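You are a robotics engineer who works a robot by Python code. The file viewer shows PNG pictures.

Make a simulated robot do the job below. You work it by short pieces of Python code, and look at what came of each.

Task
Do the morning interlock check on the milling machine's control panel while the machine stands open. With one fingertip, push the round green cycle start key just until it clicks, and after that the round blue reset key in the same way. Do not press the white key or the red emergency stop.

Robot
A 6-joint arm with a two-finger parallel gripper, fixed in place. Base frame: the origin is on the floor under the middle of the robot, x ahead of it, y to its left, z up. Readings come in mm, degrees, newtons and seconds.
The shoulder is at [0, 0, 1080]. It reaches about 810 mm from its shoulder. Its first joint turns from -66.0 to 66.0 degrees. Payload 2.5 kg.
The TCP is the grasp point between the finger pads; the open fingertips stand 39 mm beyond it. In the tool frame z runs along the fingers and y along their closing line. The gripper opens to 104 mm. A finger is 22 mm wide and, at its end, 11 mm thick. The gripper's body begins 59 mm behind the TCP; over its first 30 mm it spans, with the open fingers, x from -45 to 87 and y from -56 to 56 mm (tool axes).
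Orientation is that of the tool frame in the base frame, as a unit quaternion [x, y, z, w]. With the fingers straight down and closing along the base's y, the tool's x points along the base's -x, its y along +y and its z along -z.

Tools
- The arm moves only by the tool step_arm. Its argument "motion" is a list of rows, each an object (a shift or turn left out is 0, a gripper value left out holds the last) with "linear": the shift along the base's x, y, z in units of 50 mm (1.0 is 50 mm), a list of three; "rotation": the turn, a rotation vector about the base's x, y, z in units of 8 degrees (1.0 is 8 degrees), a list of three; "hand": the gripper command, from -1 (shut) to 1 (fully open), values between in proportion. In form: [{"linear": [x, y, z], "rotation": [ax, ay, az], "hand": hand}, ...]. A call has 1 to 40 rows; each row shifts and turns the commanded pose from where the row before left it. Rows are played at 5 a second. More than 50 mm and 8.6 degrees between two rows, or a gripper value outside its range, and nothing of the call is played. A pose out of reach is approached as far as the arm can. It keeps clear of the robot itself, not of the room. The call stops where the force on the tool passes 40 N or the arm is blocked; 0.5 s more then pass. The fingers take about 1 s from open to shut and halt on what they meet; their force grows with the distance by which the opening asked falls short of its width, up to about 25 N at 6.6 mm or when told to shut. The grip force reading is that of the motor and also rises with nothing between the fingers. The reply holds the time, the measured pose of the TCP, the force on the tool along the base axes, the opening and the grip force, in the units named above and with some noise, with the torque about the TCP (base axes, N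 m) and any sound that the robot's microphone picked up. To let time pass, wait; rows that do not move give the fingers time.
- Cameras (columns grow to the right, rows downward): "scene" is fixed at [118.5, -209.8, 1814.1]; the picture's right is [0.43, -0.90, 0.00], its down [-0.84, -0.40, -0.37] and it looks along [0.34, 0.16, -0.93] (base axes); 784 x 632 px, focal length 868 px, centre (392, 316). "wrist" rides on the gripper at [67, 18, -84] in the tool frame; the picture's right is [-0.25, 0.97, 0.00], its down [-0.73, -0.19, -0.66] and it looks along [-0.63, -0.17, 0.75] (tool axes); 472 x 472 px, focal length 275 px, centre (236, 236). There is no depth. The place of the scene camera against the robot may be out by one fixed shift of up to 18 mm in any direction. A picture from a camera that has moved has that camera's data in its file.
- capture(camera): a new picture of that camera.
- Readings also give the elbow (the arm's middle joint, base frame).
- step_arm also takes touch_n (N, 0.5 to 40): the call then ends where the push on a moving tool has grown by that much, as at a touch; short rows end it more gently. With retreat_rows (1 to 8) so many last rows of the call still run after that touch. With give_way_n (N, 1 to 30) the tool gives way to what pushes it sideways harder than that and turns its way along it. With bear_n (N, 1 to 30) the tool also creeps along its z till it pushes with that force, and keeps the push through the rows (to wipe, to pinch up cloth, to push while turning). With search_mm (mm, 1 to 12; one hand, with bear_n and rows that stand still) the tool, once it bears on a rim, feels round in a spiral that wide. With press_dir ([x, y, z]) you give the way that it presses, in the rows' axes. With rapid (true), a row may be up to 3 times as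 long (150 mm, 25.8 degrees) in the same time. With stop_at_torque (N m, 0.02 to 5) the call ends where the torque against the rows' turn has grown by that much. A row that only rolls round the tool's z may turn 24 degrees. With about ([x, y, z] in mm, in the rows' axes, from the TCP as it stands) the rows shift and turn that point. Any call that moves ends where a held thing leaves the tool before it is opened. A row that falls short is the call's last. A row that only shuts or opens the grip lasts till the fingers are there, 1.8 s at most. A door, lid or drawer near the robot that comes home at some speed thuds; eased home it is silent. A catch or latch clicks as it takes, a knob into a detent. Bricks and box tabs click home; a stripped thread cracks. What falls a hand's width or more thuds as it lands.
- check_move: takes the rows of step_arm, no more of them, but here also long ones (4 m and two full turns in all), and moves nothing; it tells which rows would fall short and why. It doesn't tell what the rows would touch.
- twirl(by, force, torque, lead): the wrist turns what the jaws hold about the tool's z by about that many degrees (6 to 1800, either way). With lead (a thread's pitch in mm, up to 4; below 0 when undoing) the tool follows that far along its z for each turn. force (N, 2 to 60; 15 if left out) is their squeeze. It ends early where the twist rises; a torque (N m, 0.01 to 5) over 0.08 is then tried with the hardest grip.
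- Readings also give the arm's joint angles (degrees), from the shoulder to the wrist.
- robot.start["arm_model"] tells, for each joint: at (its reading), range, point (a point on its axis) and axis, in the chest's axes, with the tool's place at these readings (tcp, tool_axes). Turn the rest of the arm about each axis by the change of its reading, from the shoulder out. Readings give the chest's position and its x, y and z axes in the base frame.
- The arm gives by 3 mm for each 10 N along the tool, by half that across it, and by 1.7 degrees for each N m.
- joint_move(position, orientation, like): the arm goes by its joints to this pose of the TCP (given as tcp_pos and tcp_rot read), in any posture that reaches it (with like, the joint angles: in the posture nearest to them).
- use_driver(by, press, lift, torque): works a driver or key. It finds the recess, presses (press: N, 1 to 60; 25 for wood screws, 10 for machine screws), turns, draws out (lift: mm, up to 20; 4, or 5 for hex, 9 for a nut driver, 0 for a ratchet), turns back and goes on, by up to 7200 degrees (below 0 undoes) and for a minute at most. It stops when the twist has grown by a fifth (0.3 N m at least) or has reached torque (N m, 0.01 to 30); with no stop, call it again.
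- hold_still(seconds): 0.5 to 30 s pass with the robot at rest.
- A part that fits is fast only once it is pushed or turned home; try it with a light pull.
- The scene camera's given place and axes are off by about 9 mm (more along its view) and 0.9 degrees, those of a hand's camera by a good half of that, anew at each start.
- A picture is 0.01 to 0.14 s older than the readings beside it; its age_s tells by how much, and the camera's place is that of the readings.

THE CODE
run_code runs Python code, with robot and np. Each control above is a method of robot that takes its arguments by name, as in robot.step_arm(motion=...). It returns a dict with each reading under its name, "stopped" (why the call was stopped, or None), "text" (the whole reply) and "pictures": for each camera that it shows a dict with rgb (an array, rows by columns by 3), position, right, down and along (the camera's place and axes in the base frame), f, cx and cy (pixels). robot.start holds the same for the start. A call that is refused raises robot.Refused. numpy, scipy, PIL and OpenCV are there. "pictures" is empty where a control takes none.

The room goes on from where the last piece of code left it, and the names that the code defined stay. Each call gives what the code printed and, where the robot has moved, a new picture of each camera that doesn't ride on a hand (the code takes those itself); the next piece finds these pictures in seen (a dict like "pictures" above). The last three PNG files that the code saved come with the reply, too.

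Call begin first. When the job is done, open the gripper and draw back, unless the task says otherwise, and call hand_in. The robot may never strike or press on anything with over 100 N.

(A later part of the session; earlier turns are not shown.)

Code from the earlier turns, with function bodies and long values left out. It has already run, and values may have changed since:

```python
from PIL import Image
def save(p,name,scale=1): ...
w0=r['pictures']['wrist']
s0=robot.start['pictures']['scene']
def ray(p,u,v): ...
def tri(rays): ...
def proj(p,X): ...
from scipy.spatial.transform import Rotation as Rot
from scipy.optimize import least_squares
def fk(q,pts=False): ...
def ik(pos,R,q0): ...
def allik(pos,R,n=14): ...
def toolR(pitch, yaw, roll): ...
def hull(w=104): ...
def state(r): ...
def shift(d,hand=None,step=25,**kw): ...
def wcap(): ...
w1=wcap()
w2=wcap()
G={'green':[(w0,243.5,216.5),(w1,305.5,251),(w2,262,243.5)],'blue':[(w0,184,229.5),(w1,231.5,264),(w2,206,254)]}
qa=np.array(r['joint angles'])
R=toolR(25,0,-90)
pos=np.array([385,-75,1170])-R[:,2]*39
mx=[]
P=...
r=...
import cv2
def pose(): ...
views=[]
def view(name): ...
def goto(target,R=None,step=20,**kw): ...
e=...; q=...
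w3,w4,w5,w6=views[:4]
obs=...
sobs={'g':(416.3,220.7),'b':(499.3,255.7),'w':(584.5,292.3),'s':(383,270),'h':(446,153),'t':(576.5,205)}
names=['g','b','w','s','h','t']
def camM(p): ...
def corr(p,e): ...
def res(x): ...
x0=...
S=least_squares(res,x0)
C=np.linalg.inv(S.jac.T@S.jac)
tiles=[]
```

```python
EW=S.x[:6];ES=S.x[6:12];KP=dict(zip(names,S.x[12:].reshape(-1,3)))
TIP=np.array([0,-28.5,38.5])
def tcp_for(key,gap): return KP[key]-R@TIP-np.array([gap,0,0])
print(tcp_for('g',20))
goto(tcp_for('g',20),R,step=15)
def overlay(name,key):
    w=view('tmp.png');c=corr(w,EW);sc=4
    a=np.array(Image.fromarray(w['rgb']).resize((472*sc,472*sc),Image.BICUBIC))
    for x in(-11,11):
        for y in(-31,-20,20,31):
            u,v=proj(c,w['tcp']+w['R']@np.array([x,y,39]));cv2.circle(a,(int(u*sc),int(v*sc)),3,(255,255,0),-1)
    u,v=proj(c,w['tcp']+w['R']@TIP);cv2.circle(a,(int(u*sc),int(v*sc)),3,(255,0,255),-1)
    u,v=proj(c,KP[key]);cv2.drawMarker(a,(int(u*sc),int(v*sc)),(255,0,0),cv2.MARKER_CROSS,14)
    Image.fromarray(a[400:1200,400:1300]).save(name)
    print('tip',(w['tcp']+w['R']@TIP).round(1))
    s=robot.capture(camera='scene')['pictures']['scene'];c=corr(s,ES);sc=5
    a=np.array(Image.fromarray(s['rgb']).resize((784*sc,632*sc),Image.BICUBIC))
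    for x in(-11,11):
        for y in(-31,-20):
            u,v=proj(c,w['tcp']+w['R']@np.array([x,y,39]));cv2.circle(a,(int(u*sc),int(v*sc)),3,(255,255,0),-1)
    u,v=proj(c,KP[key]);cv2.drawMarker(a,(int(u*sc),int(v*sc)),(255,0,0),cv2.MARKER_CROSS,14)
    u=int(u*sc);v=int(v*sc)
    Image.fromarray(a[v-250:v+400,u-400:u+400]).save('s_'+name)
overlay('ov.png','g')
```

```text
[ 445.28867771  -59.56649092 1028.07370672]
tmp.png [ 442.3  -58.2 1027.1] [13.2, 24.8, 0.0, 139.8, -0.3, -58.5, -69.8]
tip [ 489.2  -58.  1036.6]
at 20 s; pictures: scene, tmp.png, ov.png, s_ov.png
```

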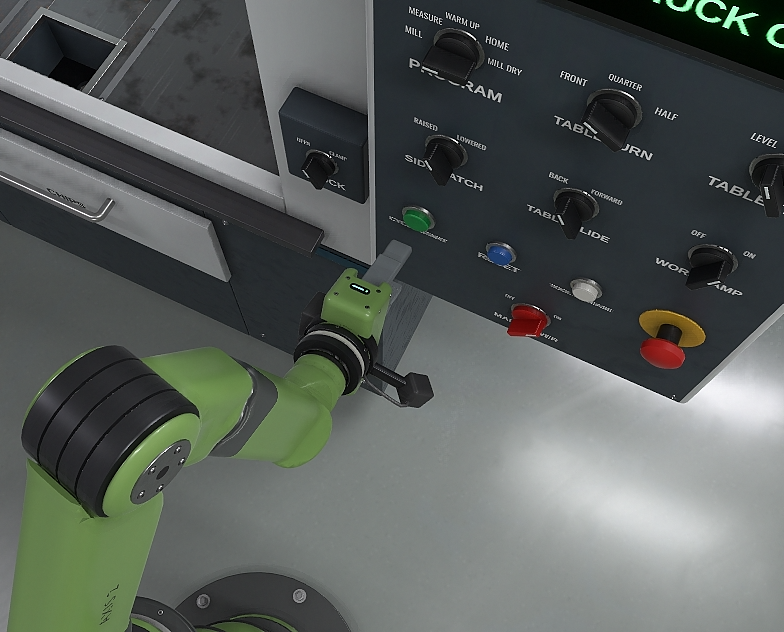

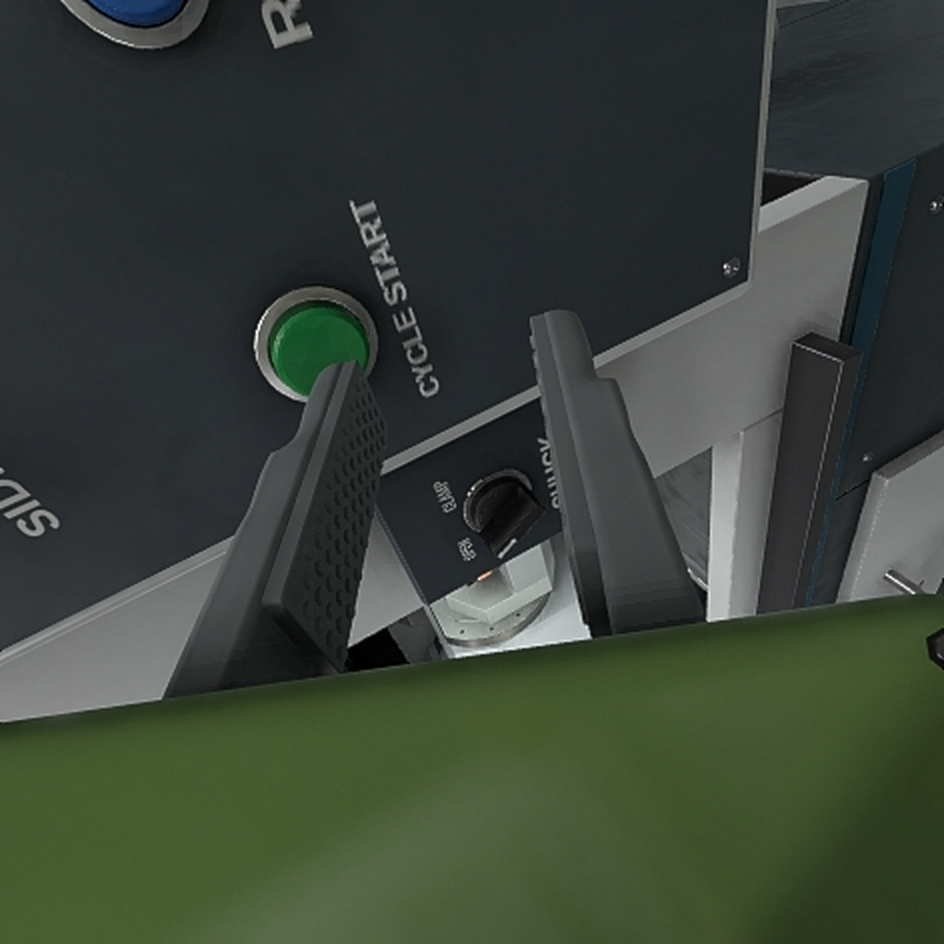

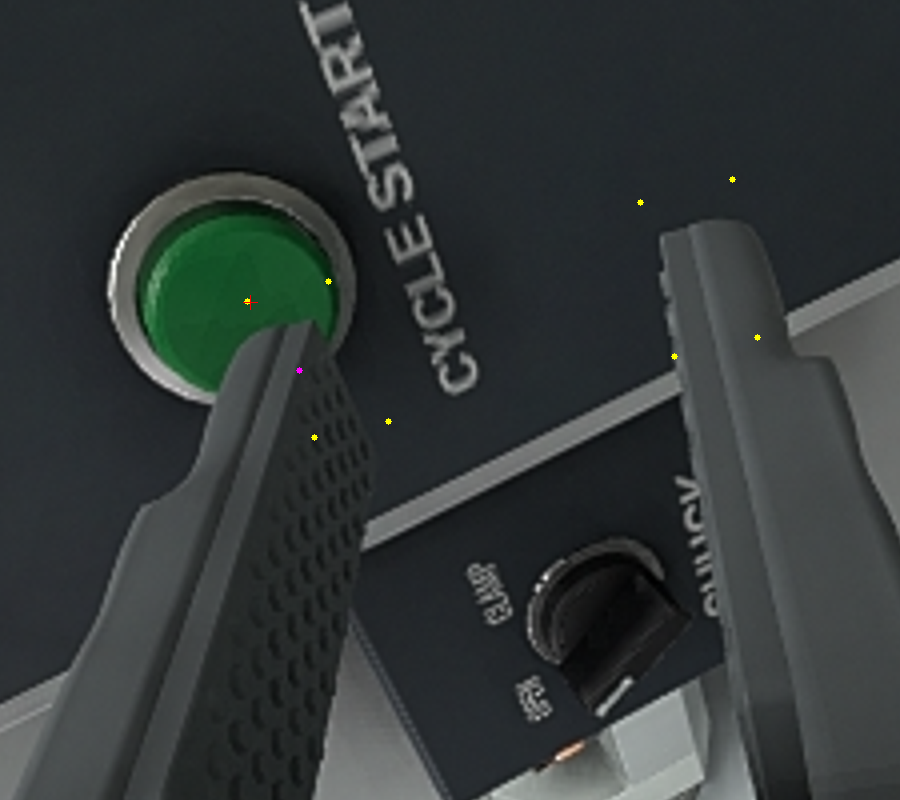

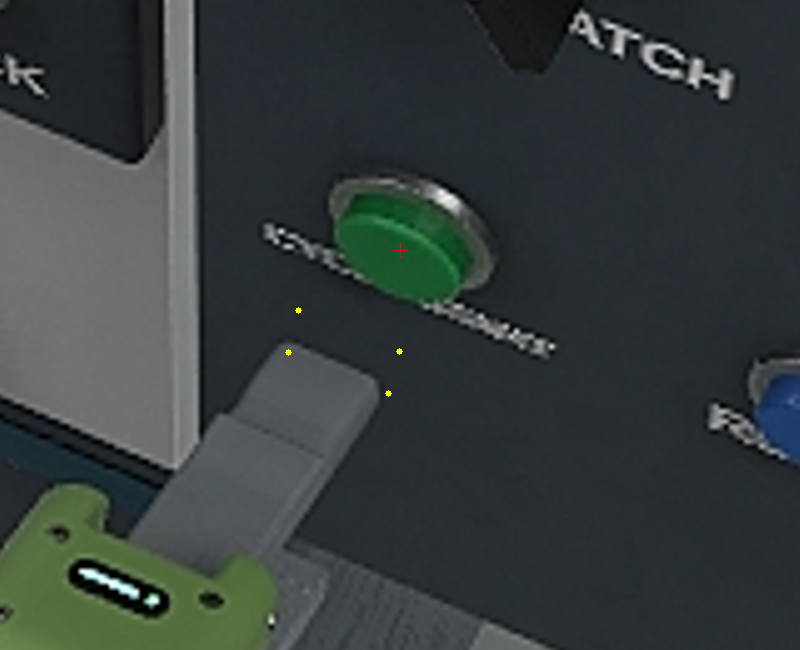

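```python
def zoom(p,box,sc,gain=1.8):
    a=np.array(Image.fromarray(p['rgb']).crop(box).resize(((box[2]-box[0])*sc,(box[3]-box[1])*sc),Image.BICUBIC)).astype(float)
    a=np.clip(a*gain,0,255).astype(np.uint8)
    for u in range((box[0]//20+1)*20,box[2],20):
        cv2.line(a,((u-box[0])*sc,0),((u-box[0])*sc,8),(255,255,0));cv2.putText(a,str(u),((u-box[0])*sc-12,22),0,.4,(255,255,0))
    for v in range((box[1]//20+1)*20,box[3],20):
        cv2.line(a,(0,(v-box[1])*sc),(8,(v-box[1])*sc),(255,255,0));cv2.putText(a,str(v),(10,(v-box[1])*sc+4),0,.4,(255,255,0))
    return a
Image.fromarray(zoom(w2,(40,160,220,340),5)).save('z1.png')
Image.fromarray(zoom(w2,(280,110,460,290),5)).save('z2.png')
Image.fromarray(zoom(w3,(120,145,320,345),5)).save('z3.png')
```

```text
at 20 s; pictures: z1.png, z2.png, z3.png
```

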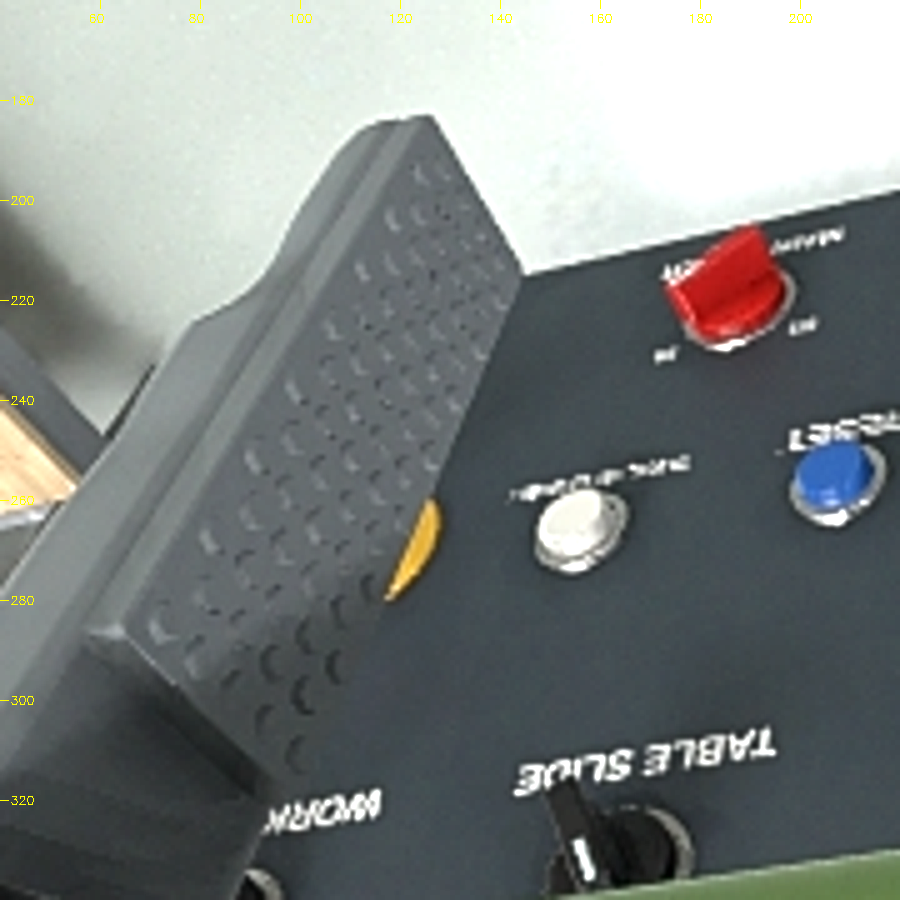

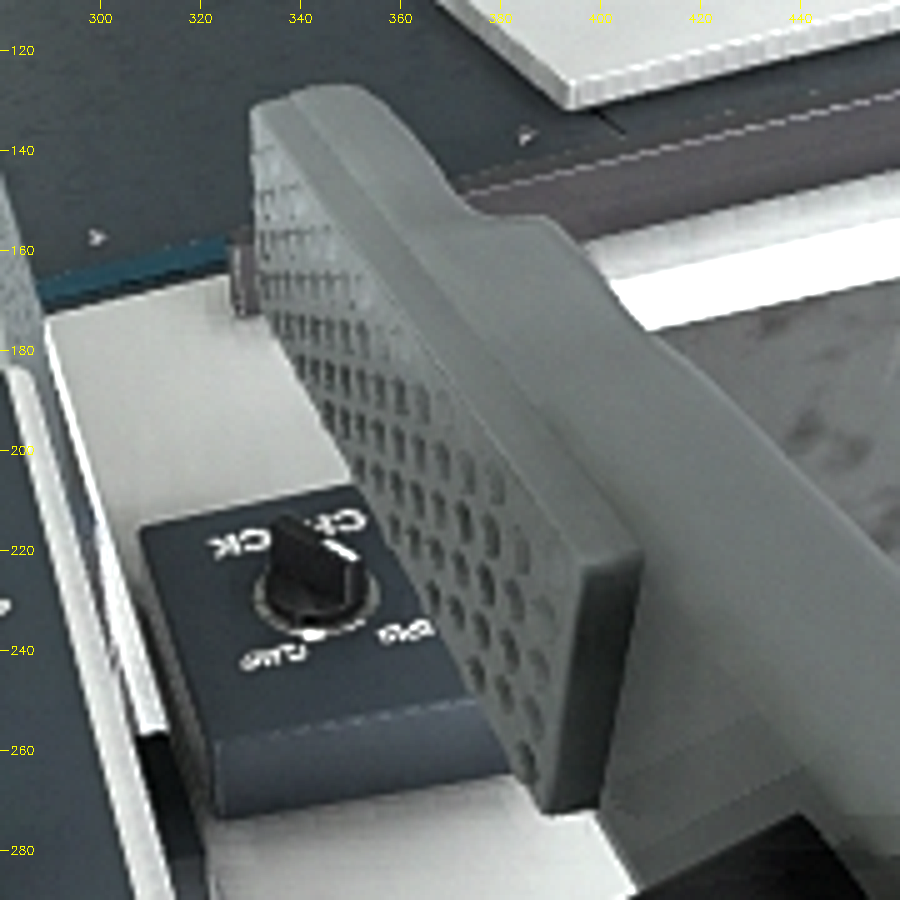

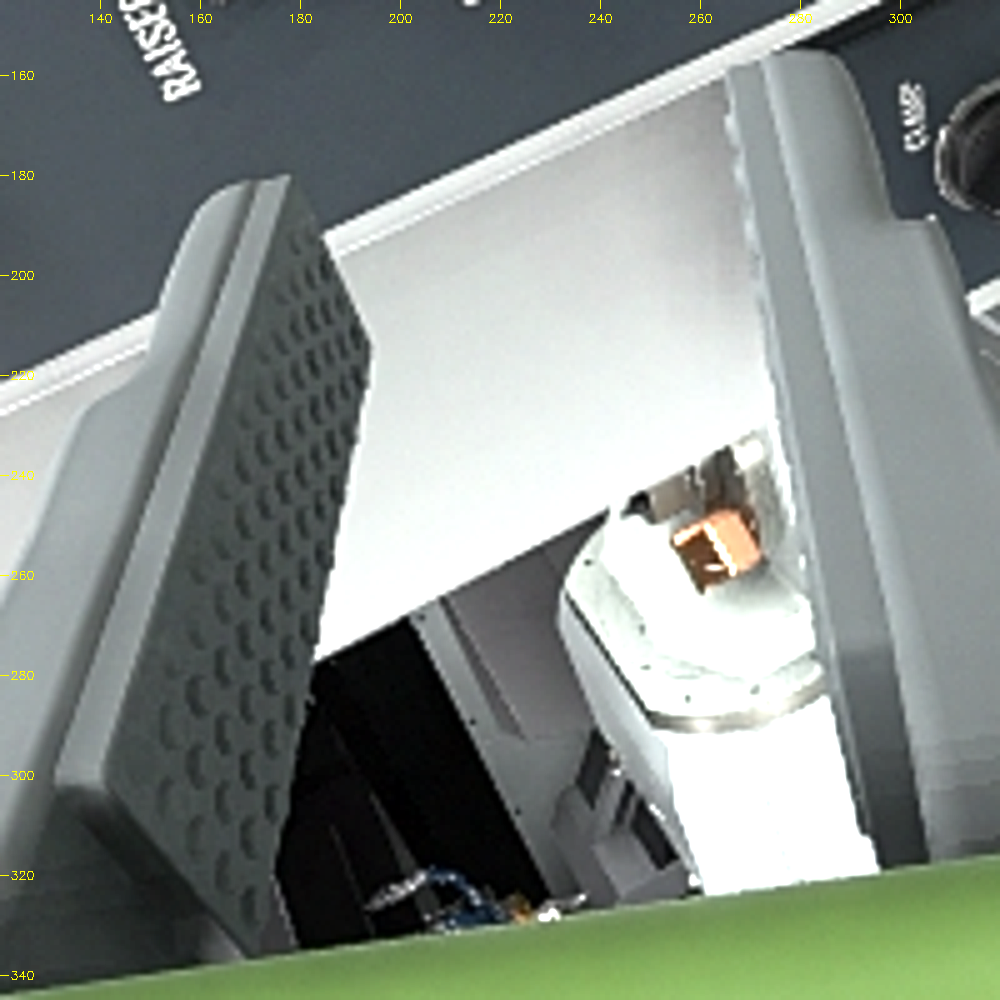

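```python
w7=views[-1]
obs.append((w7,{'g':(320,355),'s':(730.5,267.5)}))
# camera in tool frame
Mt=w7['R'].T@camM(w7);pt=w7['R'].T@(w7['position']-w7['tcp']);print(pt.round(1),Mt.round(3))
ct={'position':pt,'right':Mt[:,0],'down':Mt[:,1],'along':Mt[:,2],'f':275.,'cx':236.,'cy':236.}
fo=[(104.3,-1,1,0,(126.2,182.8)),(104.3,-1,-1,0,(144.6,214.5)),(104.3,-1,1,1,(65,287)),(104.3,-1,-1,1,(95.5,319)),
(104.3,1,1,0,(330,131.5)),(104.3,1,1,1,(396,222.5)),(104.3,1,-1,1,(388,272.5)),
(40.1,-1,1,0,(178,179.8)),(40.1,-1,-1,0,(194.3,214.5)),(40.1,-1,1,1,(141,303)),(40.1,-1,-1,1,(171,337)),(40.1,1,1,0,(265.3,158.5)),(40.1,1,1,1,(288,275))]
def res2(x,zs):
    a,zt,zb,dy=x[-4:];c=corr(ct,x[:6]);r=[]
    for w,sy,sx,b,uv in fo: r+=list((np.array(proj(c,[sx*a,sy*(w/2+dy),zb if b else zt]))-uv)/0.8)
    return np.r_[res(x[:-4]),r,(zt-39)/zs,dy/1]
for zs in(0.3,10):
    S2=least_squares(res2,np.r_[S.x,11,39,-10,0],args=(zs,))
    print(zs,S2.x[:12].round(2),S2.x[-4:].round(1));print(dict(zip(names,S2.x[12:-4].reshape(-1,3).round(1).tolist())));print(S2.cost,np.abs(S2.fun).max())
```

```text
[ 68.3  17.4 -82.7] [[-0.252 -0.728 -0.637]
 [ 0.968 -0.19  -0.166]
 [ 0.    -0.659  0.752]]
0.3 [  7.74   2.74 -11.58   0.31  -1.04   0.99   8.15   7.41  -7.71   0.48
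   0.13   0.67] [ 10.2  39.4 -34.6   3.7]
{'g': [508.7, -63.7, 1040.1], 'b': [507.9, -155.2, 1038.4], 'w': [507.1, -246.5, 1038.0], 's': [513.7, -22.4, 881.9], 'h': [515.2, -86.6, 1171.0], 't': [514.9, -208.1, 1168.9]}
1460.2144274656318 23.056755188500517
10 [ 7.640e+00  0.000e+00 -1.008e+01 -1.000e-02 -9.500e-01  1.060e+00
  8.500e+00  8.510e+00 -5.190e+00  6.000e-01  1.200e-01  8.300e-01] [ 10.3  43.2 -31.6   4. ]
{'g': [510.0, -63.8, 1038.9], 'b': [508.8, -155.1, 1037.3], 'w': [507.6, -246.3, 1036.9], 's': [515.1, -22.0, 881.1], 'h': [516.2, -86.7, 1169.4], 't': [515.4, -208.2, 1167.2]}
1450.5073252067236 23.0944325343323
at 20 s; pictures: none, as the robot has not moved
```

```python
for e in(np.zeros(6),EW):
    c=corr(ct,e);print('--')
    for w,sy,sx,b,uv in fo:
        o,d=ray(c,*uv);t=(sy*w/2-o[1])/d[1];t2=(sx*11-o[0])/d[0]
        print(w,sy,sx,b,'on y-plane',(o+t*d).round(1),' on x-plane',(o+t2*d).round(1))
```

```text
--
104.3 -1 1 0 on y-plane [ 14.9 -52.1  35.8]  on x-plane [ 11.  -57.3  44.5]
104.3 -1 -1 0 on y-plane [ -4.7 -52.1  35.4]  on x-plane [-11.  -58.1  45.5]
104.3 -1 1 1 on y-plane [ 15.  -52.1 -28.2]  on x-plane [ 11.  -57.3 -24.1]
104.3 -1 -1 1 on y-plane [ -2.3 -52.1 -29.1]  on x-plane [-11.  -60.8 -22.5]
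104.3 1 1 0 on y-plane [ 2.6 52.2 64.7]  on x-plane [11.  47.7 45.7]
104.3 1 1 1 on y-plane [  4.2  52.2 -15.5]  on x-plane [ 11.   48.4 -22.7]
104.3 1 -1 1 on y-plane [-20.2  52.2 -15.4]  on x-plane [-11.   48.5 -22.4]
40.1 -1 1 0 on y-plane [ 19.1 -20.   17.3]  on x-plane [ 11.  -26.2  33.9]
40.1 -1 -1 0 on y-plane [  0.2 -20.   18.1]  on x-plane [-11.  -26.2  34.8]
40.1 -1 1 1 on y-plane [ 18.5 -20.  -42.2]  on x-plane [ 11.  -25.7 -36.2]
40.1 -1 -1 1 on y-plane [  0.2 -20.  -41.6]  on x-plane [-11.  -26.2 -34.9]
40.1 1 1 0 on y-plane [ 195.5   20.  -342.8]  on x-plane [11.  16.2 34.3]
40.1 1 1 1 on y-plane [ 277.1   20.  -257.3]  on x-plane [ 11.   16.6 -34.9]
--
104.3 -1 1 0 on y-plane [ 10.7 -52.2  41.5]  on x-plane [ 11.  -51.7  40.8]
104.3 -1 -1 0 on y-plane [-10.4 -52.2  40.9]  on x-plane [-11.  -52.7  41.8]
104.3 -1 1 1 on y-plane [ 10.9 -52.2 -27.8]  on x-plane [ 11.  -52.  -27.9]
104.3 -1 -1 1 on y-plane [ -7.6 -52.2 -28.9]  on x-plane [-11.  -55.5 -26.2]
104.3 1 1 0 on y-plane [12.6 52.2 37.1]  on x-plane [11.  53.  40.7]
104.3 1 1 1 on y-plane [ 13.5  52.2 -29.9]  on x-plane [ 11.   53.5 -27.3]
104.3 1 -1 1 on y-plane [ -7.4  52.2 -29.6]  on x-plane [-11.   53.6 -26.9]
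40.1 -1 1 0 on y-plane [ 11.8 -20.   28.2]  on x-plane [ 11.  -20.6  29.8]
40.1 -1 -1 0 on y-plane [ -9.8 -20.   28.9]  on x-plane [-11.  -20.7  30.7]
40.1 -1 1 1 on y-plane [ 11.3 -20.  -40.4]  on x-plane [ 11.  -20.3 -40.2]
40.1 -1 -1 1 on y-plane [ -9.4 -20.  -39.8]  on x-plane [-11.  -21.  -38.8]
40.1 1 1 0 on y-plane [-82.4  20.  220.9]  on x-plane [11.  21.7 29.7]
40.1 1 1 1 on y-plane [-123.3   20.    73.3]  on x-plane [ 11.   21.9 -39.2]
at 20 s; pictures: none, as the robot has not moved
```

```python
def res3(x):
    a,zt,zb,dy,dz=x[-5:];c=corr(ct,x[:6]);r=[]
    for w,sy,sx,b,uv in fo: r+=list((np.array(proj(c,[sx*a,sy*(w/2+dy),(zb if b else zt)+(dz if w<50 else 0)]))-uv)/1.2)
    return np.r_[res(x[:-5]),r,(zt-39)/1,dy/1]
S3=least_squares(res3,np.r_[S.x,11,39,-28,0,-11])
print(S3.x[:12].round(2),S3.x[-5:].round(1));print(dict(zip(names,S3.x[12:-5].reshape(-1,3).round(1).tolist())));print(S3.cost,np.abs(S3.fun).max())
EW=S3.x[:6];ES=S3.x[6:12];KP=dict(zip(names,S3.x[12:-5].reshape(-1,3)))
ZT=S3.x[-4]+S3.x[-1]
TIP=np.array([0,-28.5,ZT-0.5])
def overlay(name,key):
    w=view('tmp.png');c=corr(w,EW);sc=4
    a=np.array(Image.fromarray(w['rgb']).resize((472*sc,472*sc),Image.BICUBIC))
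    for x in(-11,11):
        for y in(-31,-20,20,31):
            u,v=proj(c,w['tcp']+w['R']@np.array([x,y,ZT]));cv2.circle(a,(int(u*sc),int(v*sc)),3,(255,255,0),-1)
    u,v=proj(c,w['tcp']+w['R']@TIP);cv2.circle(a,(int(u*sc),int(v*sc)),3,(255,0,255),-1)
    u,v=proj(c,KP[key]);cv2.drawMarker(a,(int(u*sc),int(v*sc)),(255,0,0),cv2.MARKER_CROSS,14)
    Image.fromarray(a[400:1200,400:1300]).save(name)
    print('tip',(w['tcp']+w['R']@TIP).round(1),'key',KP[key].round(1))
    s=robot.capture(camera='scene')['pictures']['scene'];c=corr(s,ES);sc=5
    a=np.array(Image.fromarray(s['rgb']).resize((784*sc,632*sc),Image.BICUBIC))
    for x in(-11,11):
        for y in(-31,-20):
            u,v=proj(c,w['tcp']+w['R']@np.array([x,y,ZT]));cv2.circle(a,(int(u*sc),int(v*sc)),3,(255,255,0),-1)
    u,v=proj(c,KP[key]);cv2.drawMarker(a,(int(u*sc),int(v*sc)),(255,0,0),cv2.MARKER_CROSS,14)
    u=int(u*sc);v=int(v*sc)
    Image.fromarray(a[v-250:v+400,u-400:u+400]).save('s_'+name)
print(tcp_for('g',10))
r=goto(tcp_for('g',10),R,step=5,touch_n=2.5);print(r['text'])
overlay('ov.png','g')
```

```text
[ 5.04  3.4  -4.24  0.29 -0.07  0.33  1.54  3.78  2.6   0.5   0.46  0.15] [ 10.4  40.5 -28.6   1.  -11.9]
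{'g': [510.4, -60.0, 1039.5], 'b': [510.6, -150.3, 1038.8], 'w': [510.2, -240.6, 1038.8], 's': [517.2, -19.6, 879.9], 'h': [516.7, -81.1, 1169.3], 't': [517.0, -201.4, 1168.5]}
31.692339106606486 2.9545205149408815
[ 462.844842    -60.0444675  1025.59010412]
time: 21.8
tcp_pos: [464.6, -60.6, 1026.5]
tcp_rot: [-0.594, 0.6, -0.377, 0.38]
ft_force: [0.2, 0.0, 0.1]
moment: [0.0, 0.01, 0.02]
gripper_width: 40.1
finger_force: 0.0
joint angles: [12.3, 26.5, 0.0, 135.2, -0.8, -54.9, -69.7]
elbow: [168.0, -38.4, 1364.7]
joints allow a turn about the tool's z of: [240.0, -100.0]
chest position: [0.7, -0.6, 1079.6]
chest axes: [[1.0, 0.0, 0.0], [0.0, 1.0, 0.0], [0.0, 0.0, 1.0]]
tmp.png [ 464.7  -60.6 1026.5] [12.3, 26.5, 0.0, 135.2, -0.8, -54.9, -69.7]
tip [ 502.3  -60.9 1040.3] key [ 510.4  -60.  1039.5]
at 22 s; pictures: scene, tmp.png, ov.png, s_ov.png
```

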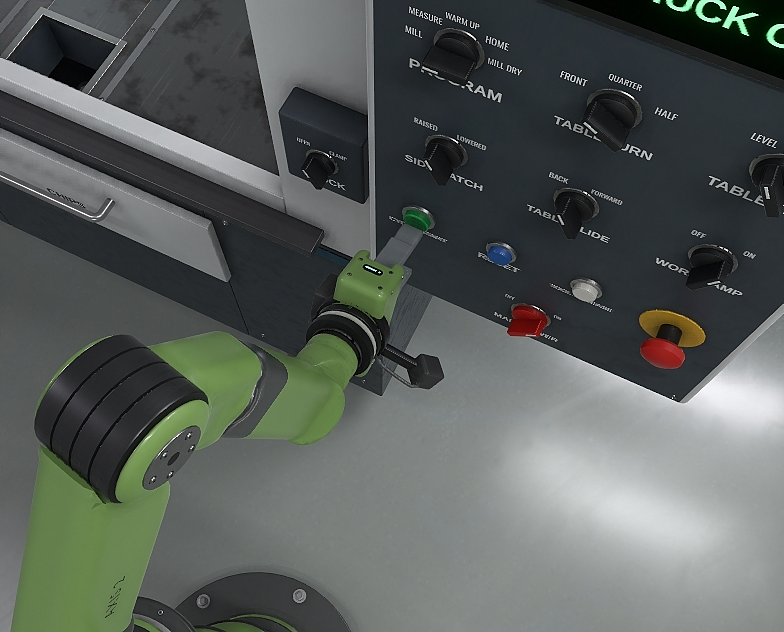

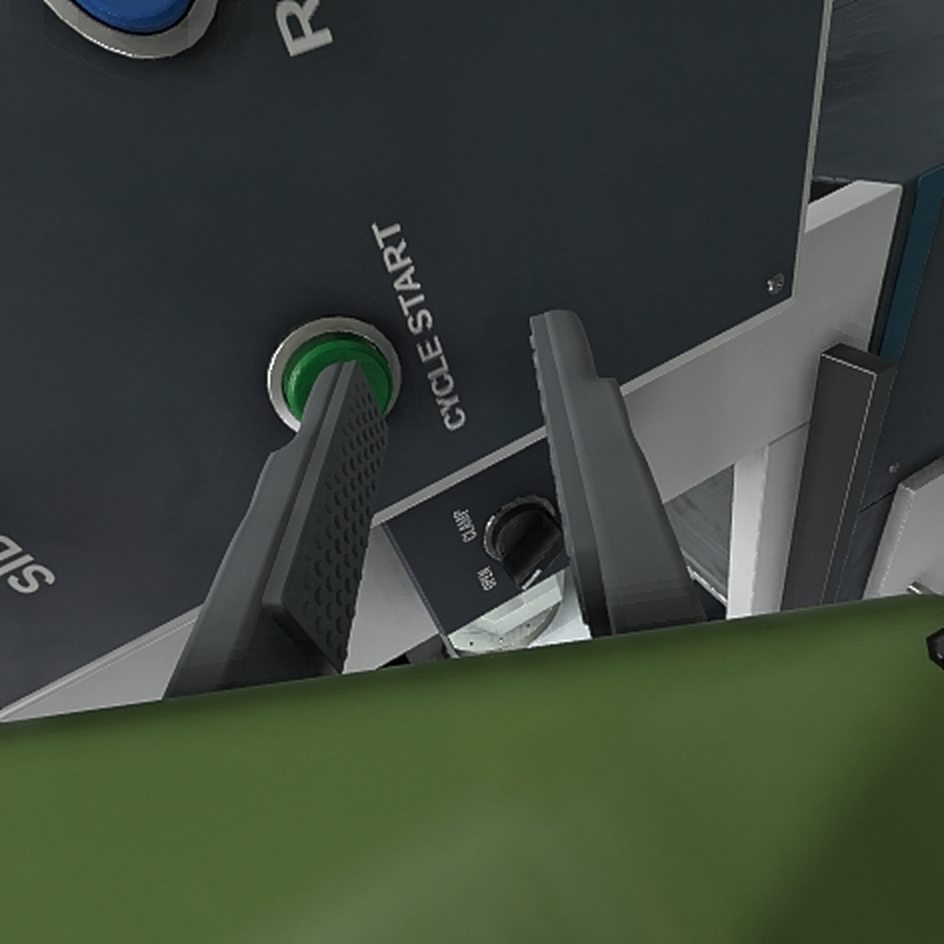

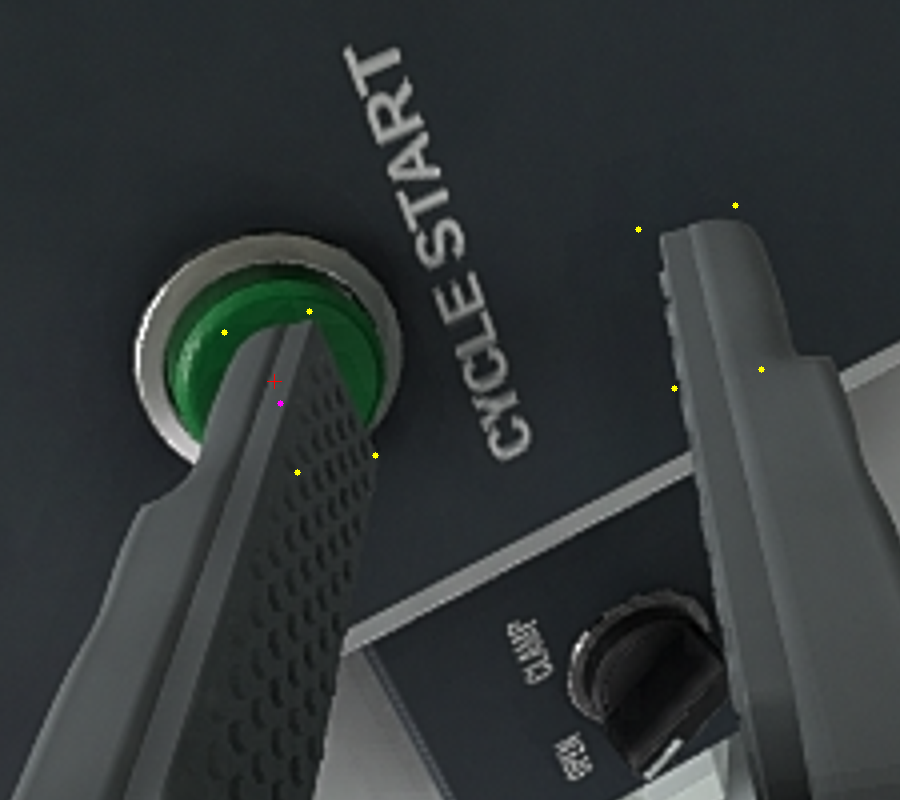

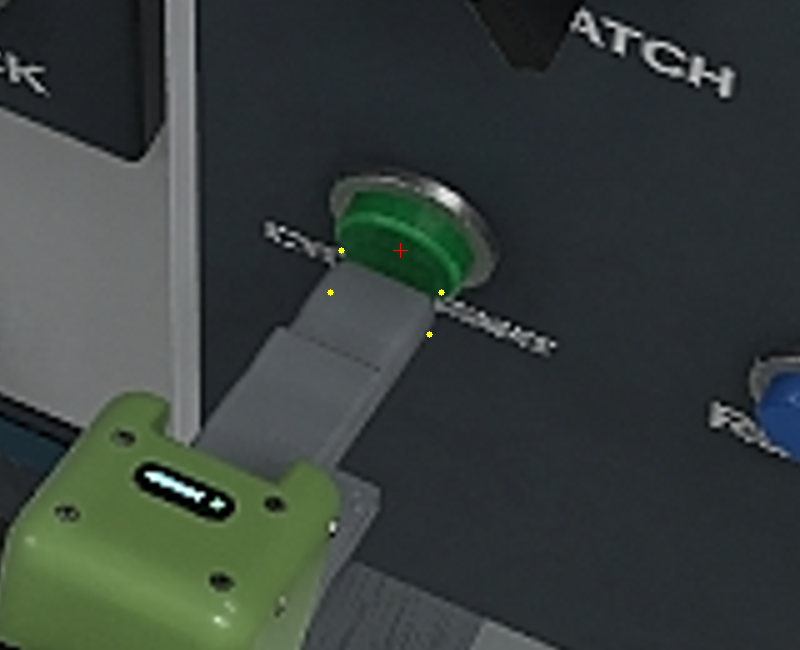

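```python
def press(maxtravel=18,fmax=12):
    f0=np.array(robot.hold_still(seconds=1.0)['ft_force']);print('f0',f0)
    trav=0;F=0;Fpk=0;why='travel limit';known=None
    while trav<maxtravel:
        d=0.8 if (F<0.6 and Fpk<0.9) else 0.4
        r=robot.step_arm(motion=[{'linear':[d/50,0,0]}]);trav+=d
        df=np.array(r['ft_force'])-f0;F=-df[0];Fpk=max(F,Fpk)
        extra=[l for l in r['text'].split('\n') if not l.startswith(('time','tcp_','ft_force','moment','gripper_w','finger_f','joint','elbow','chest'))]
        print(round(trav,1),r['time'],r['tcp_pos'],df.round(1),r['gripper_width'],extra)
        if 'click' in r['text'].lower(): why='click';break
        if extra or r['stopped']: why='other';break
        if np.linalg.norm(df)>fmax: why='force limit';break
    if why!='other' or True:
        r=robot.step_arm(motion=[{'linear':[-5/50,0,0]},{'linear':[-10/50,0,0]},{'linear':[-10/50,0,0]}])
    print(why);print(r['text'])
press()
overlay('ov.png','g')
```

```text
f0 [-0.1 -0.4 -0.5]
0.8 23.8 [467.0, -60.7, 1025.7] [0.4 0.  0.7] 40.1 []
1.6 24.0 [467.0, -60.8, 1025.7] [-0.4  0.5  0.3] 40.1 []
2.4 24.5 [466.7, -61.1, 1025.5] [0.  0.7 1.4] 40.1 []
3.2 25.2 [468.8, -61.5, 1025.7] [0.  0.2 0.3] 40.1 []
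4.0 25.5 [468.9, -61.3, 1025.8] [-0.6  0.2  0.5] 40.1 []
4.4 26.0 [469.5, -59.3, 1025.0] [-0.1  0.   1.3] 40.1 []
5.2 26.6 [469.9, -59.1, 1025.0] [-1.4 -0.6  0.3] 40.1 []
5.6 26.9 [470.0, -59.0, 1025.0] [-1.2 -1.1  0.9] 40.1 []
6.0 27.2 [470.0, -59.0, 1025.0] [-2.1 -0.3 -0.5] 40.1 []
6.4 27.6 [471.5, -58.7, 1025.4] [-2.4  1.2  0.6] 39.8 []
6.8 28.1 [471.0, -61.0, 1026.6] [-1.7  0.7 -0.6] 39.8 []
7.2 28.7 [471.4, -61.4, 1026.5] [-2.4  1.5  0.7] 39.8 []
7.6 29.0 [471.4, -61.4, 1026.5] [-2.   2.4 -0.1] 39.8 []
8.0 29.4 [472.3, -60.4, 1027.6] [-1.8  2.6 -0.9] 39.8 []
8.4 30.1 [473.2, -60.9, 1027.7] [-4.   1.3  0.6] 39.8 ['heard: click']
click
time: 31.1
tcp_pos: [448.6, -61.1, 1025.4]
tcp_rot: [-0.596, 0.597, -0.378, 0.382]
ft_force: [-0.1, 0.7, -0.2]
moment: [-0.01, -0.04, 0.01]
gripper_width: 40.2
finger_force: 0.1
joint angles: [13.3, 25.6, 0.0, 138.5, -0.4, -58.0, -69.4]
elbow: [164.5, -38.8, 1365.2]
joints allow a turn about the tool's z of: [240.0, -100.0]
chest position: [0.7, -0.6, 1079.6]
chest axes: [[1.0, 0.0, 0.0], [0.0, 1.0, 0.0], [0.0, 0.0, 1.0]]
tmp.png [ 448.8  -61.1 1025.1] [13.3, 25.7, 0.0, 138.4, -0.5, -57.9, -69.4]
tip [ 486.3  -61.1 1039.1] key [ 510.4  -60.  1039.5]
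at 32 s; pictures: scene, tmp.png, ov.png, s_ov.png
```

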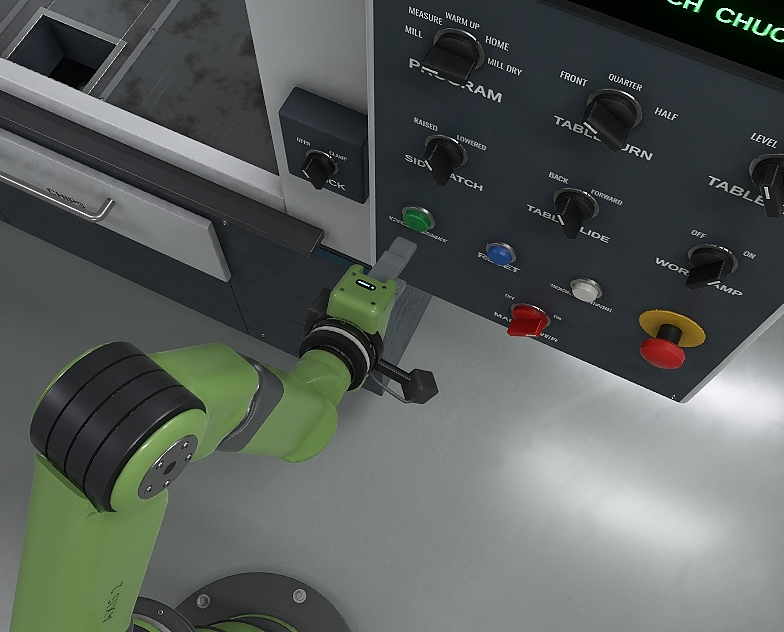

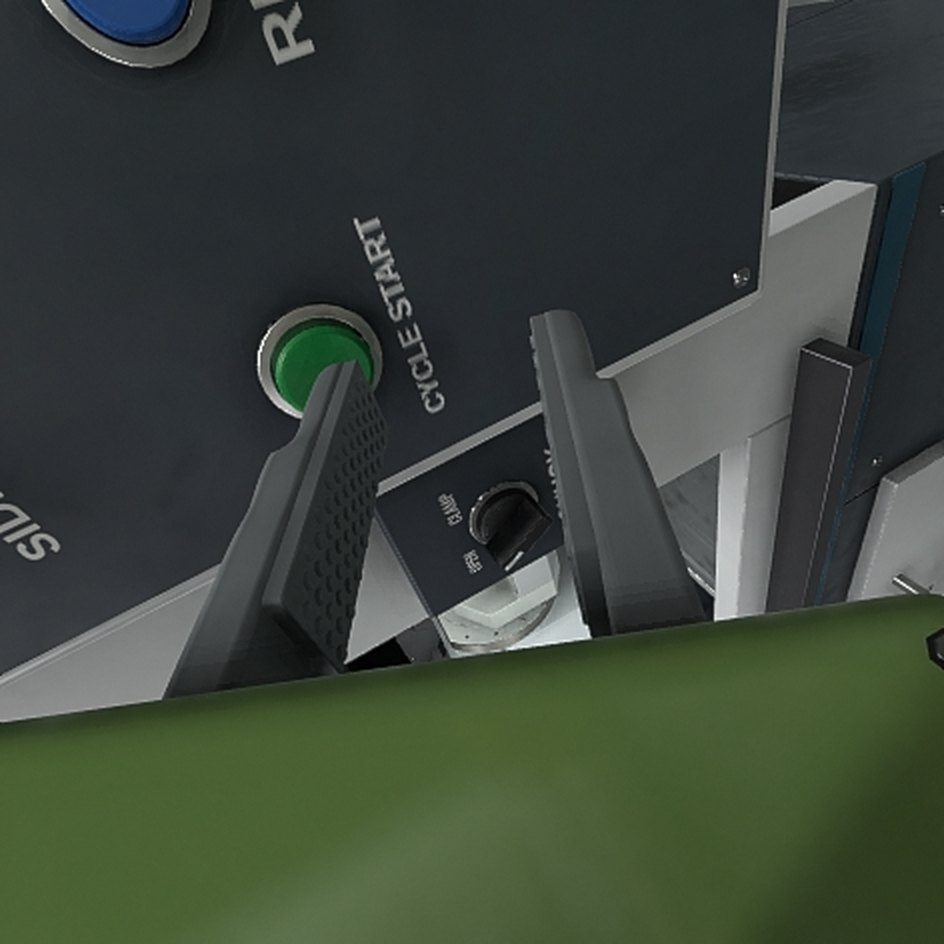

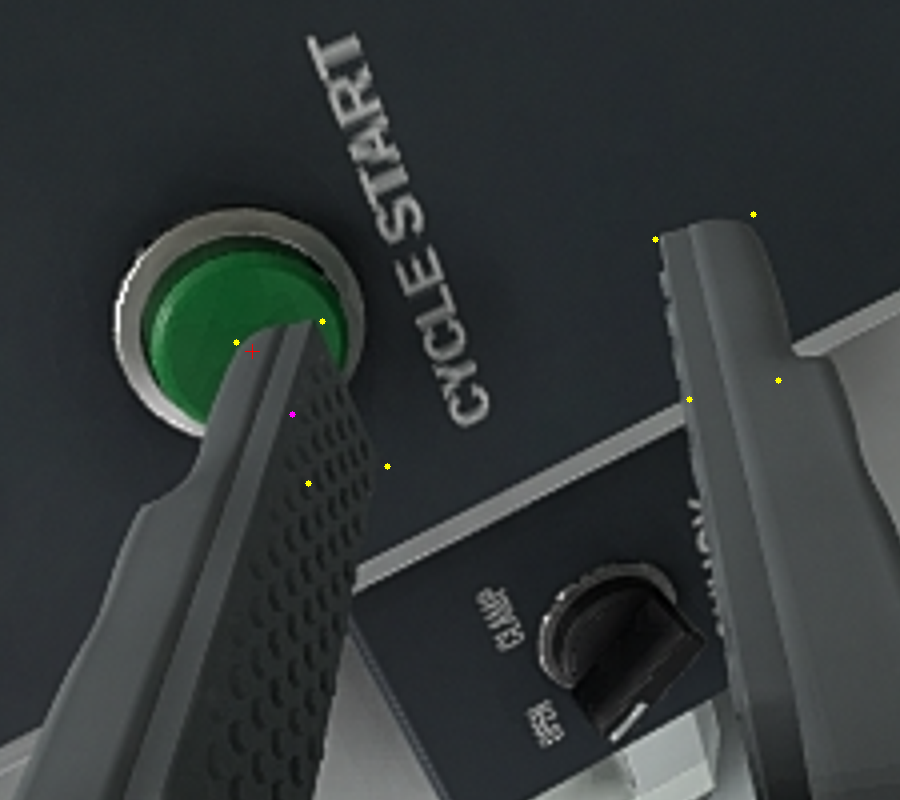

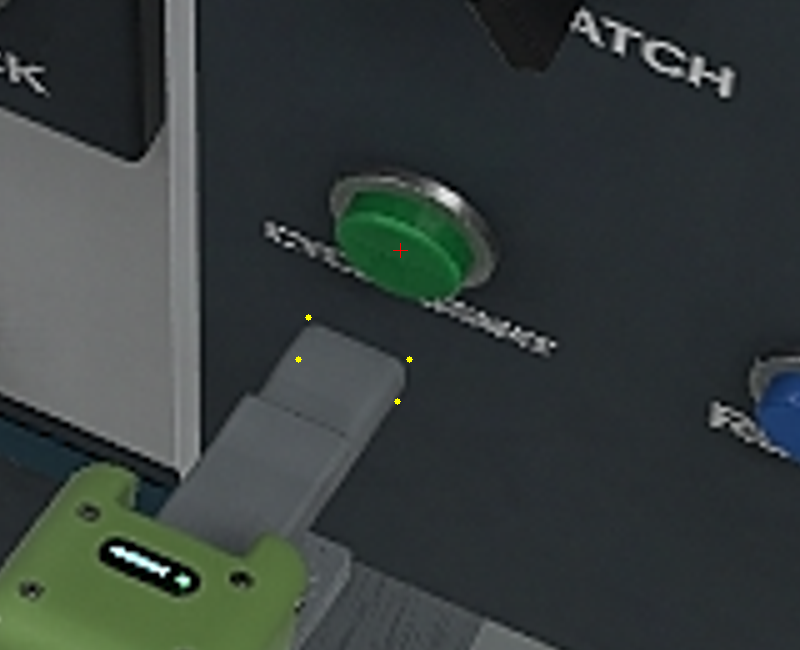

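```python
Image.fromarray(robot.capture(camera='scene')['pictures']['scene']['rgb'][0:100,600:784]).resize((736,400),Image.LANCZOS).save('disp1.png')
r=goto(tcp_for('b',24),R,step=12);print(state(r))
r=goto(tcp_for('b',12),R,step=4,touch_n=2.5);print(r['text'])
overlay('ov.png','b')
```

```text
([448.6, -150.5, 1024.3], [0.596, -0.595, 0.381, -0.381], [-0.6, 0.4, -0.6], 40.2, [30.1, 28.6, 0.0, 131.4, -22.5, -56.6, -61.7], None)
time: 35.7
tcp_pos: [460.4, -149.6, 1026.0]
tcp_rot: [-0.597, 0.599, -0.376, 0.378]
ft_force: [0.2, 0.4, 0.6]
moment: [0.0, -0.01, -0.02]
gripper_width: 40.2
finger_force: 0.1
joint angles: [29.0, 28.9, 0.0, 128.9, -23.6, -53.4, -60.8]
elbow: [156.9, -91.9, 1355.8]
joints allow a turn about the tool's z of: [230.0, -110.0]
chest position: [0.7, -0.6, 1079.6]
chest axes: [[1.0, 0.0, 0.0], [0.0, 1.0, 0.0], [0.0, 0.0, 1.0]]
tmp.png [ 460.5 -149.5 1026.3] [29.0, 28.8, 0.0, 128.9, -23.6, -53.5, -60.8]
tip [ 498.2 -149.5 1039.8] key [ 510.6 -150.3 1038.8]
at 36 s; pictures: scene, tmp.png, ov.png, s_ov.png
```

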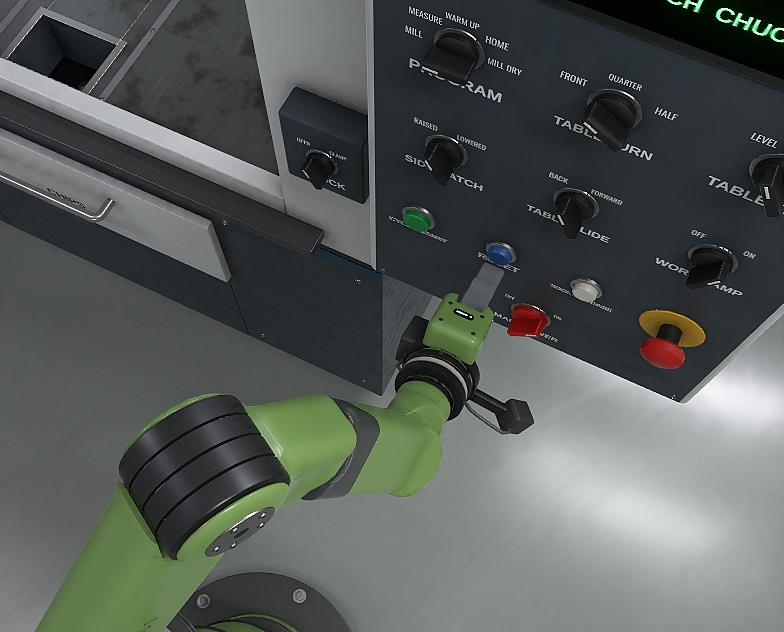

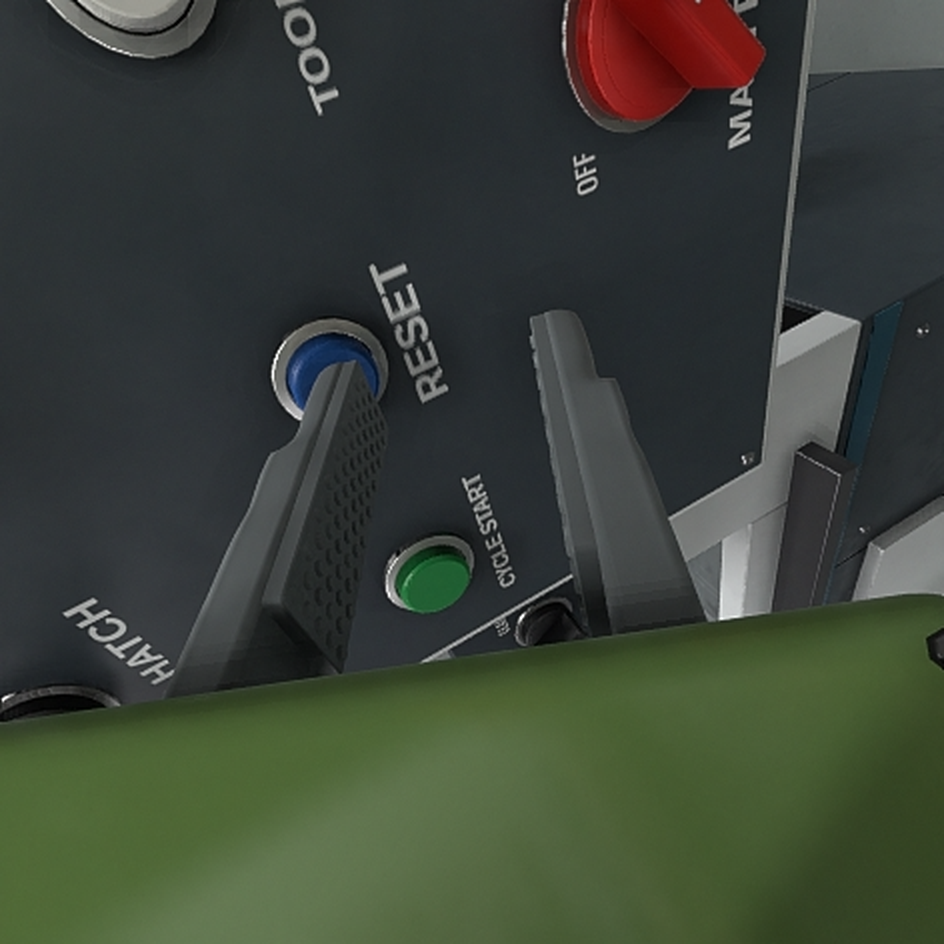

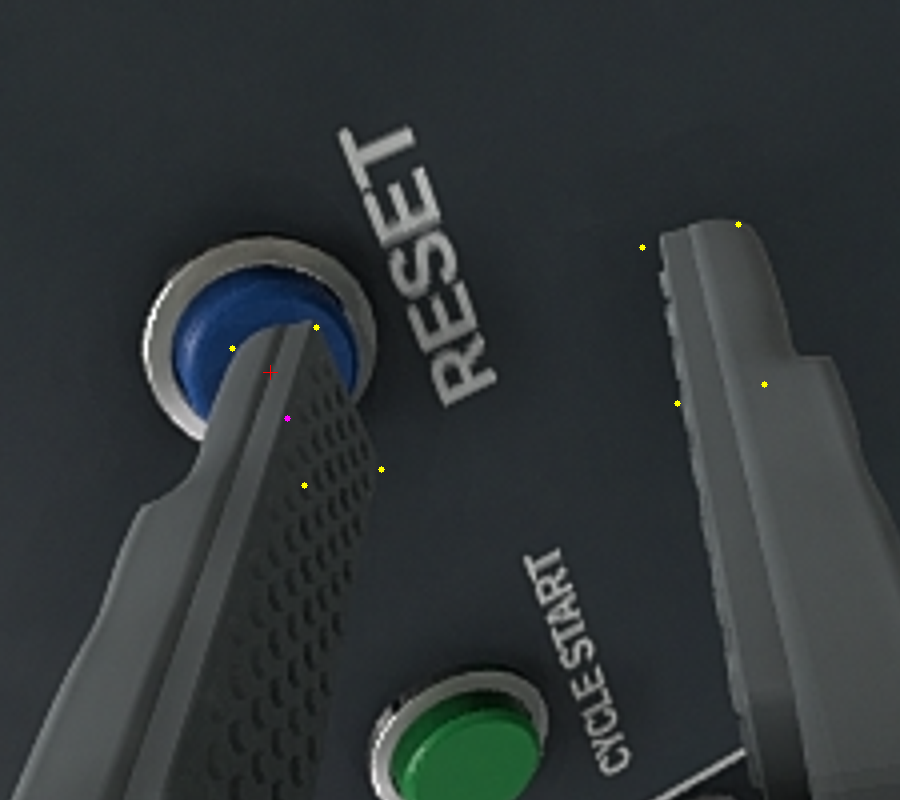

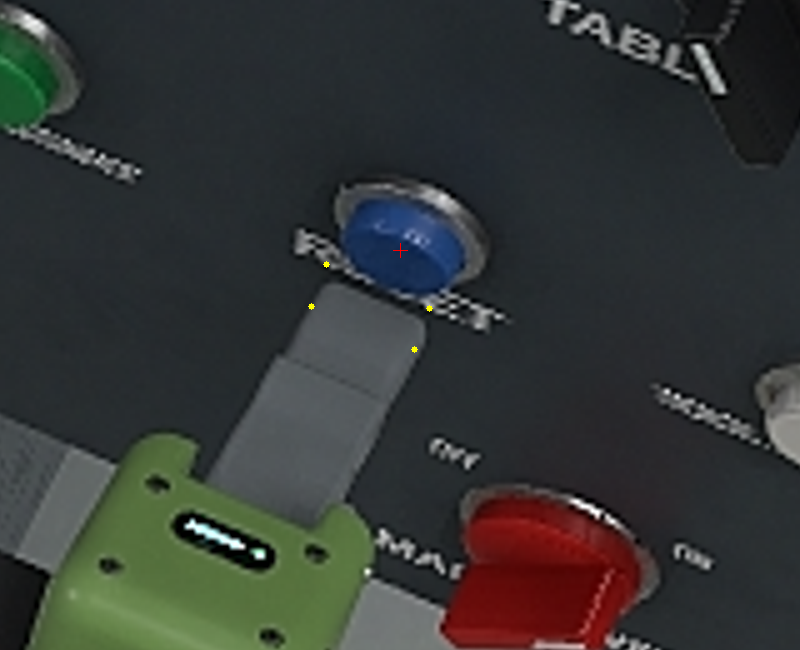

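```python
press(maxtravel=19)
overlay('ov.png','b')
```

```text
f0 [ 0.2  0.7 -0.6]
0.8 37.7 [461.3, -150.5, 1027.6] [-0.1 -0.6  0.1] 40.2 []
1.6 38.0 [461.4, -150.4, 1027.5] [1.  0.2 0.3] 40.2 []
2.4 38.4 [462.5, -150.9, 1025.7] [-0.1 -0.7  0. ] 40.2 []
3.2 38.9 [463.1, -151.4, 1025.9] [ 1.1 -0.9  1. ] 40.2 []
4.0 39.3 [463.1, -151.5, 1025.2] [-0.6 -1.2  0.5] 40.2 []
4.4 39.7 [464.9, -149.6, 1027.2] [-0.9  0.   1. ] 40.2 []
4.8 40.0 [464.9, -149.6, 1027.4] [-0.8  0.5  0.4] 40.2 []
5.2 40.3 [464.9, -149.7, 1027.4] [-1.1 -1.3  0.3] 40.2 []
5.6 40.8 [465.5, -149.5, 1027.6] [-0.3 -0.5  0.9] 40.2 []
6.0 41.1 [465.6, -149.5, 1027.6] [ 0.  -0.2  0.7] 40.2 []
6.4 41.6 [467.0, -150.3, 1027.3] [-0.6 -1.   0.1] 40.2 []
6.8 41.9 [467.1, -150.2, 1027.2] [-0.7 -0.8 -0.1] 40.2 []
7.2 42.4 [467.6, -150.3, 1025.9] [-0.9 -0.3  0.7] 40.2 []
7.6 42.6 [467.6, -150.2, 1025.9] [ 0.  -1.   1.2] 40.2 []
8.0 42.9 [467.6, -150.2, 1025.9] [-0.2 -1.2  0.6] 40.2 []
8.4 43.2 [467.6, -150.3, 1025.9] [-1.1 -0.5  0.1] 40.2 []
8.8 43.6 [469.1, -150.5, 1026.1] [-1.4 -1.4  0.3] 40.2 []
9.2 44.0 [469.1, -150.4, 1026.1] [-1.7 -1.4  0.4] 40.2 []
9.6 44.5 [470.8, -150.3, 1027.0] [-2.5  0.2 -0.1] 39.4 []
10.0 45.1 [471.2, -151.5, 1027.3] [-2.2  0.   0.9] 40.2 []
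10.4 45.5 [470.7, -151.4, 1027.4] [-2.3  0.   0.1] 39.6 []
10.8 46.1 [471.4, -151.5, 1027.5] [-2.2 -0.9  0.5] 39.6 []
11.2 46.4 [471.5, -151.4, 1027.5] [-1.8 -0.2 -0.5] 39.6 []
11.6 46.7 [471.5, -151.4, 1027.6] [-3.5 -0.8 -0.2] 39.6 []
12.0 47.2 [472.3, -150.8, 1027.0] [-4.   0.3  0.6] 39.6 ['heard: click']
click
time: 48.2
tcp_pos: [448.0, -150.6, 1027.1]
tcp_rot: [-0.597, 0.598, -0.378, 0.378]
ft_force: [0.3, -0.1, 0.6]
moment: [-0.01, 0.02, 0.0]
gripper_width: 40.1
finger_force: 0.0
joint angles: [30.3, 27.8, 0.0, 131.3, -23.8, -55.1, -61.0]
elbow: [155.9, -90.0, 1358.3]
joints allow a turn about the tool's z of: [230.0, -110.0]
chest position: [0.7, -0.6, 1079.6]
chest axes: [[1.0, 0.0, 0.0], [0.0, 1.0, 0.0], [0.0, 0.0, 1.0]]
tmp.png [ 448.1 -150.4 1026.9] [30.2, 27.8, 0.0, 131.3, -23.8, -55.1, -61.0]
tip [ 485.7 -150.5 1040.6] key [ 510.6 -150.3 1038.8]
at 49 s; pictures: scene, tmp.png, ov.png, s_ov.png
```

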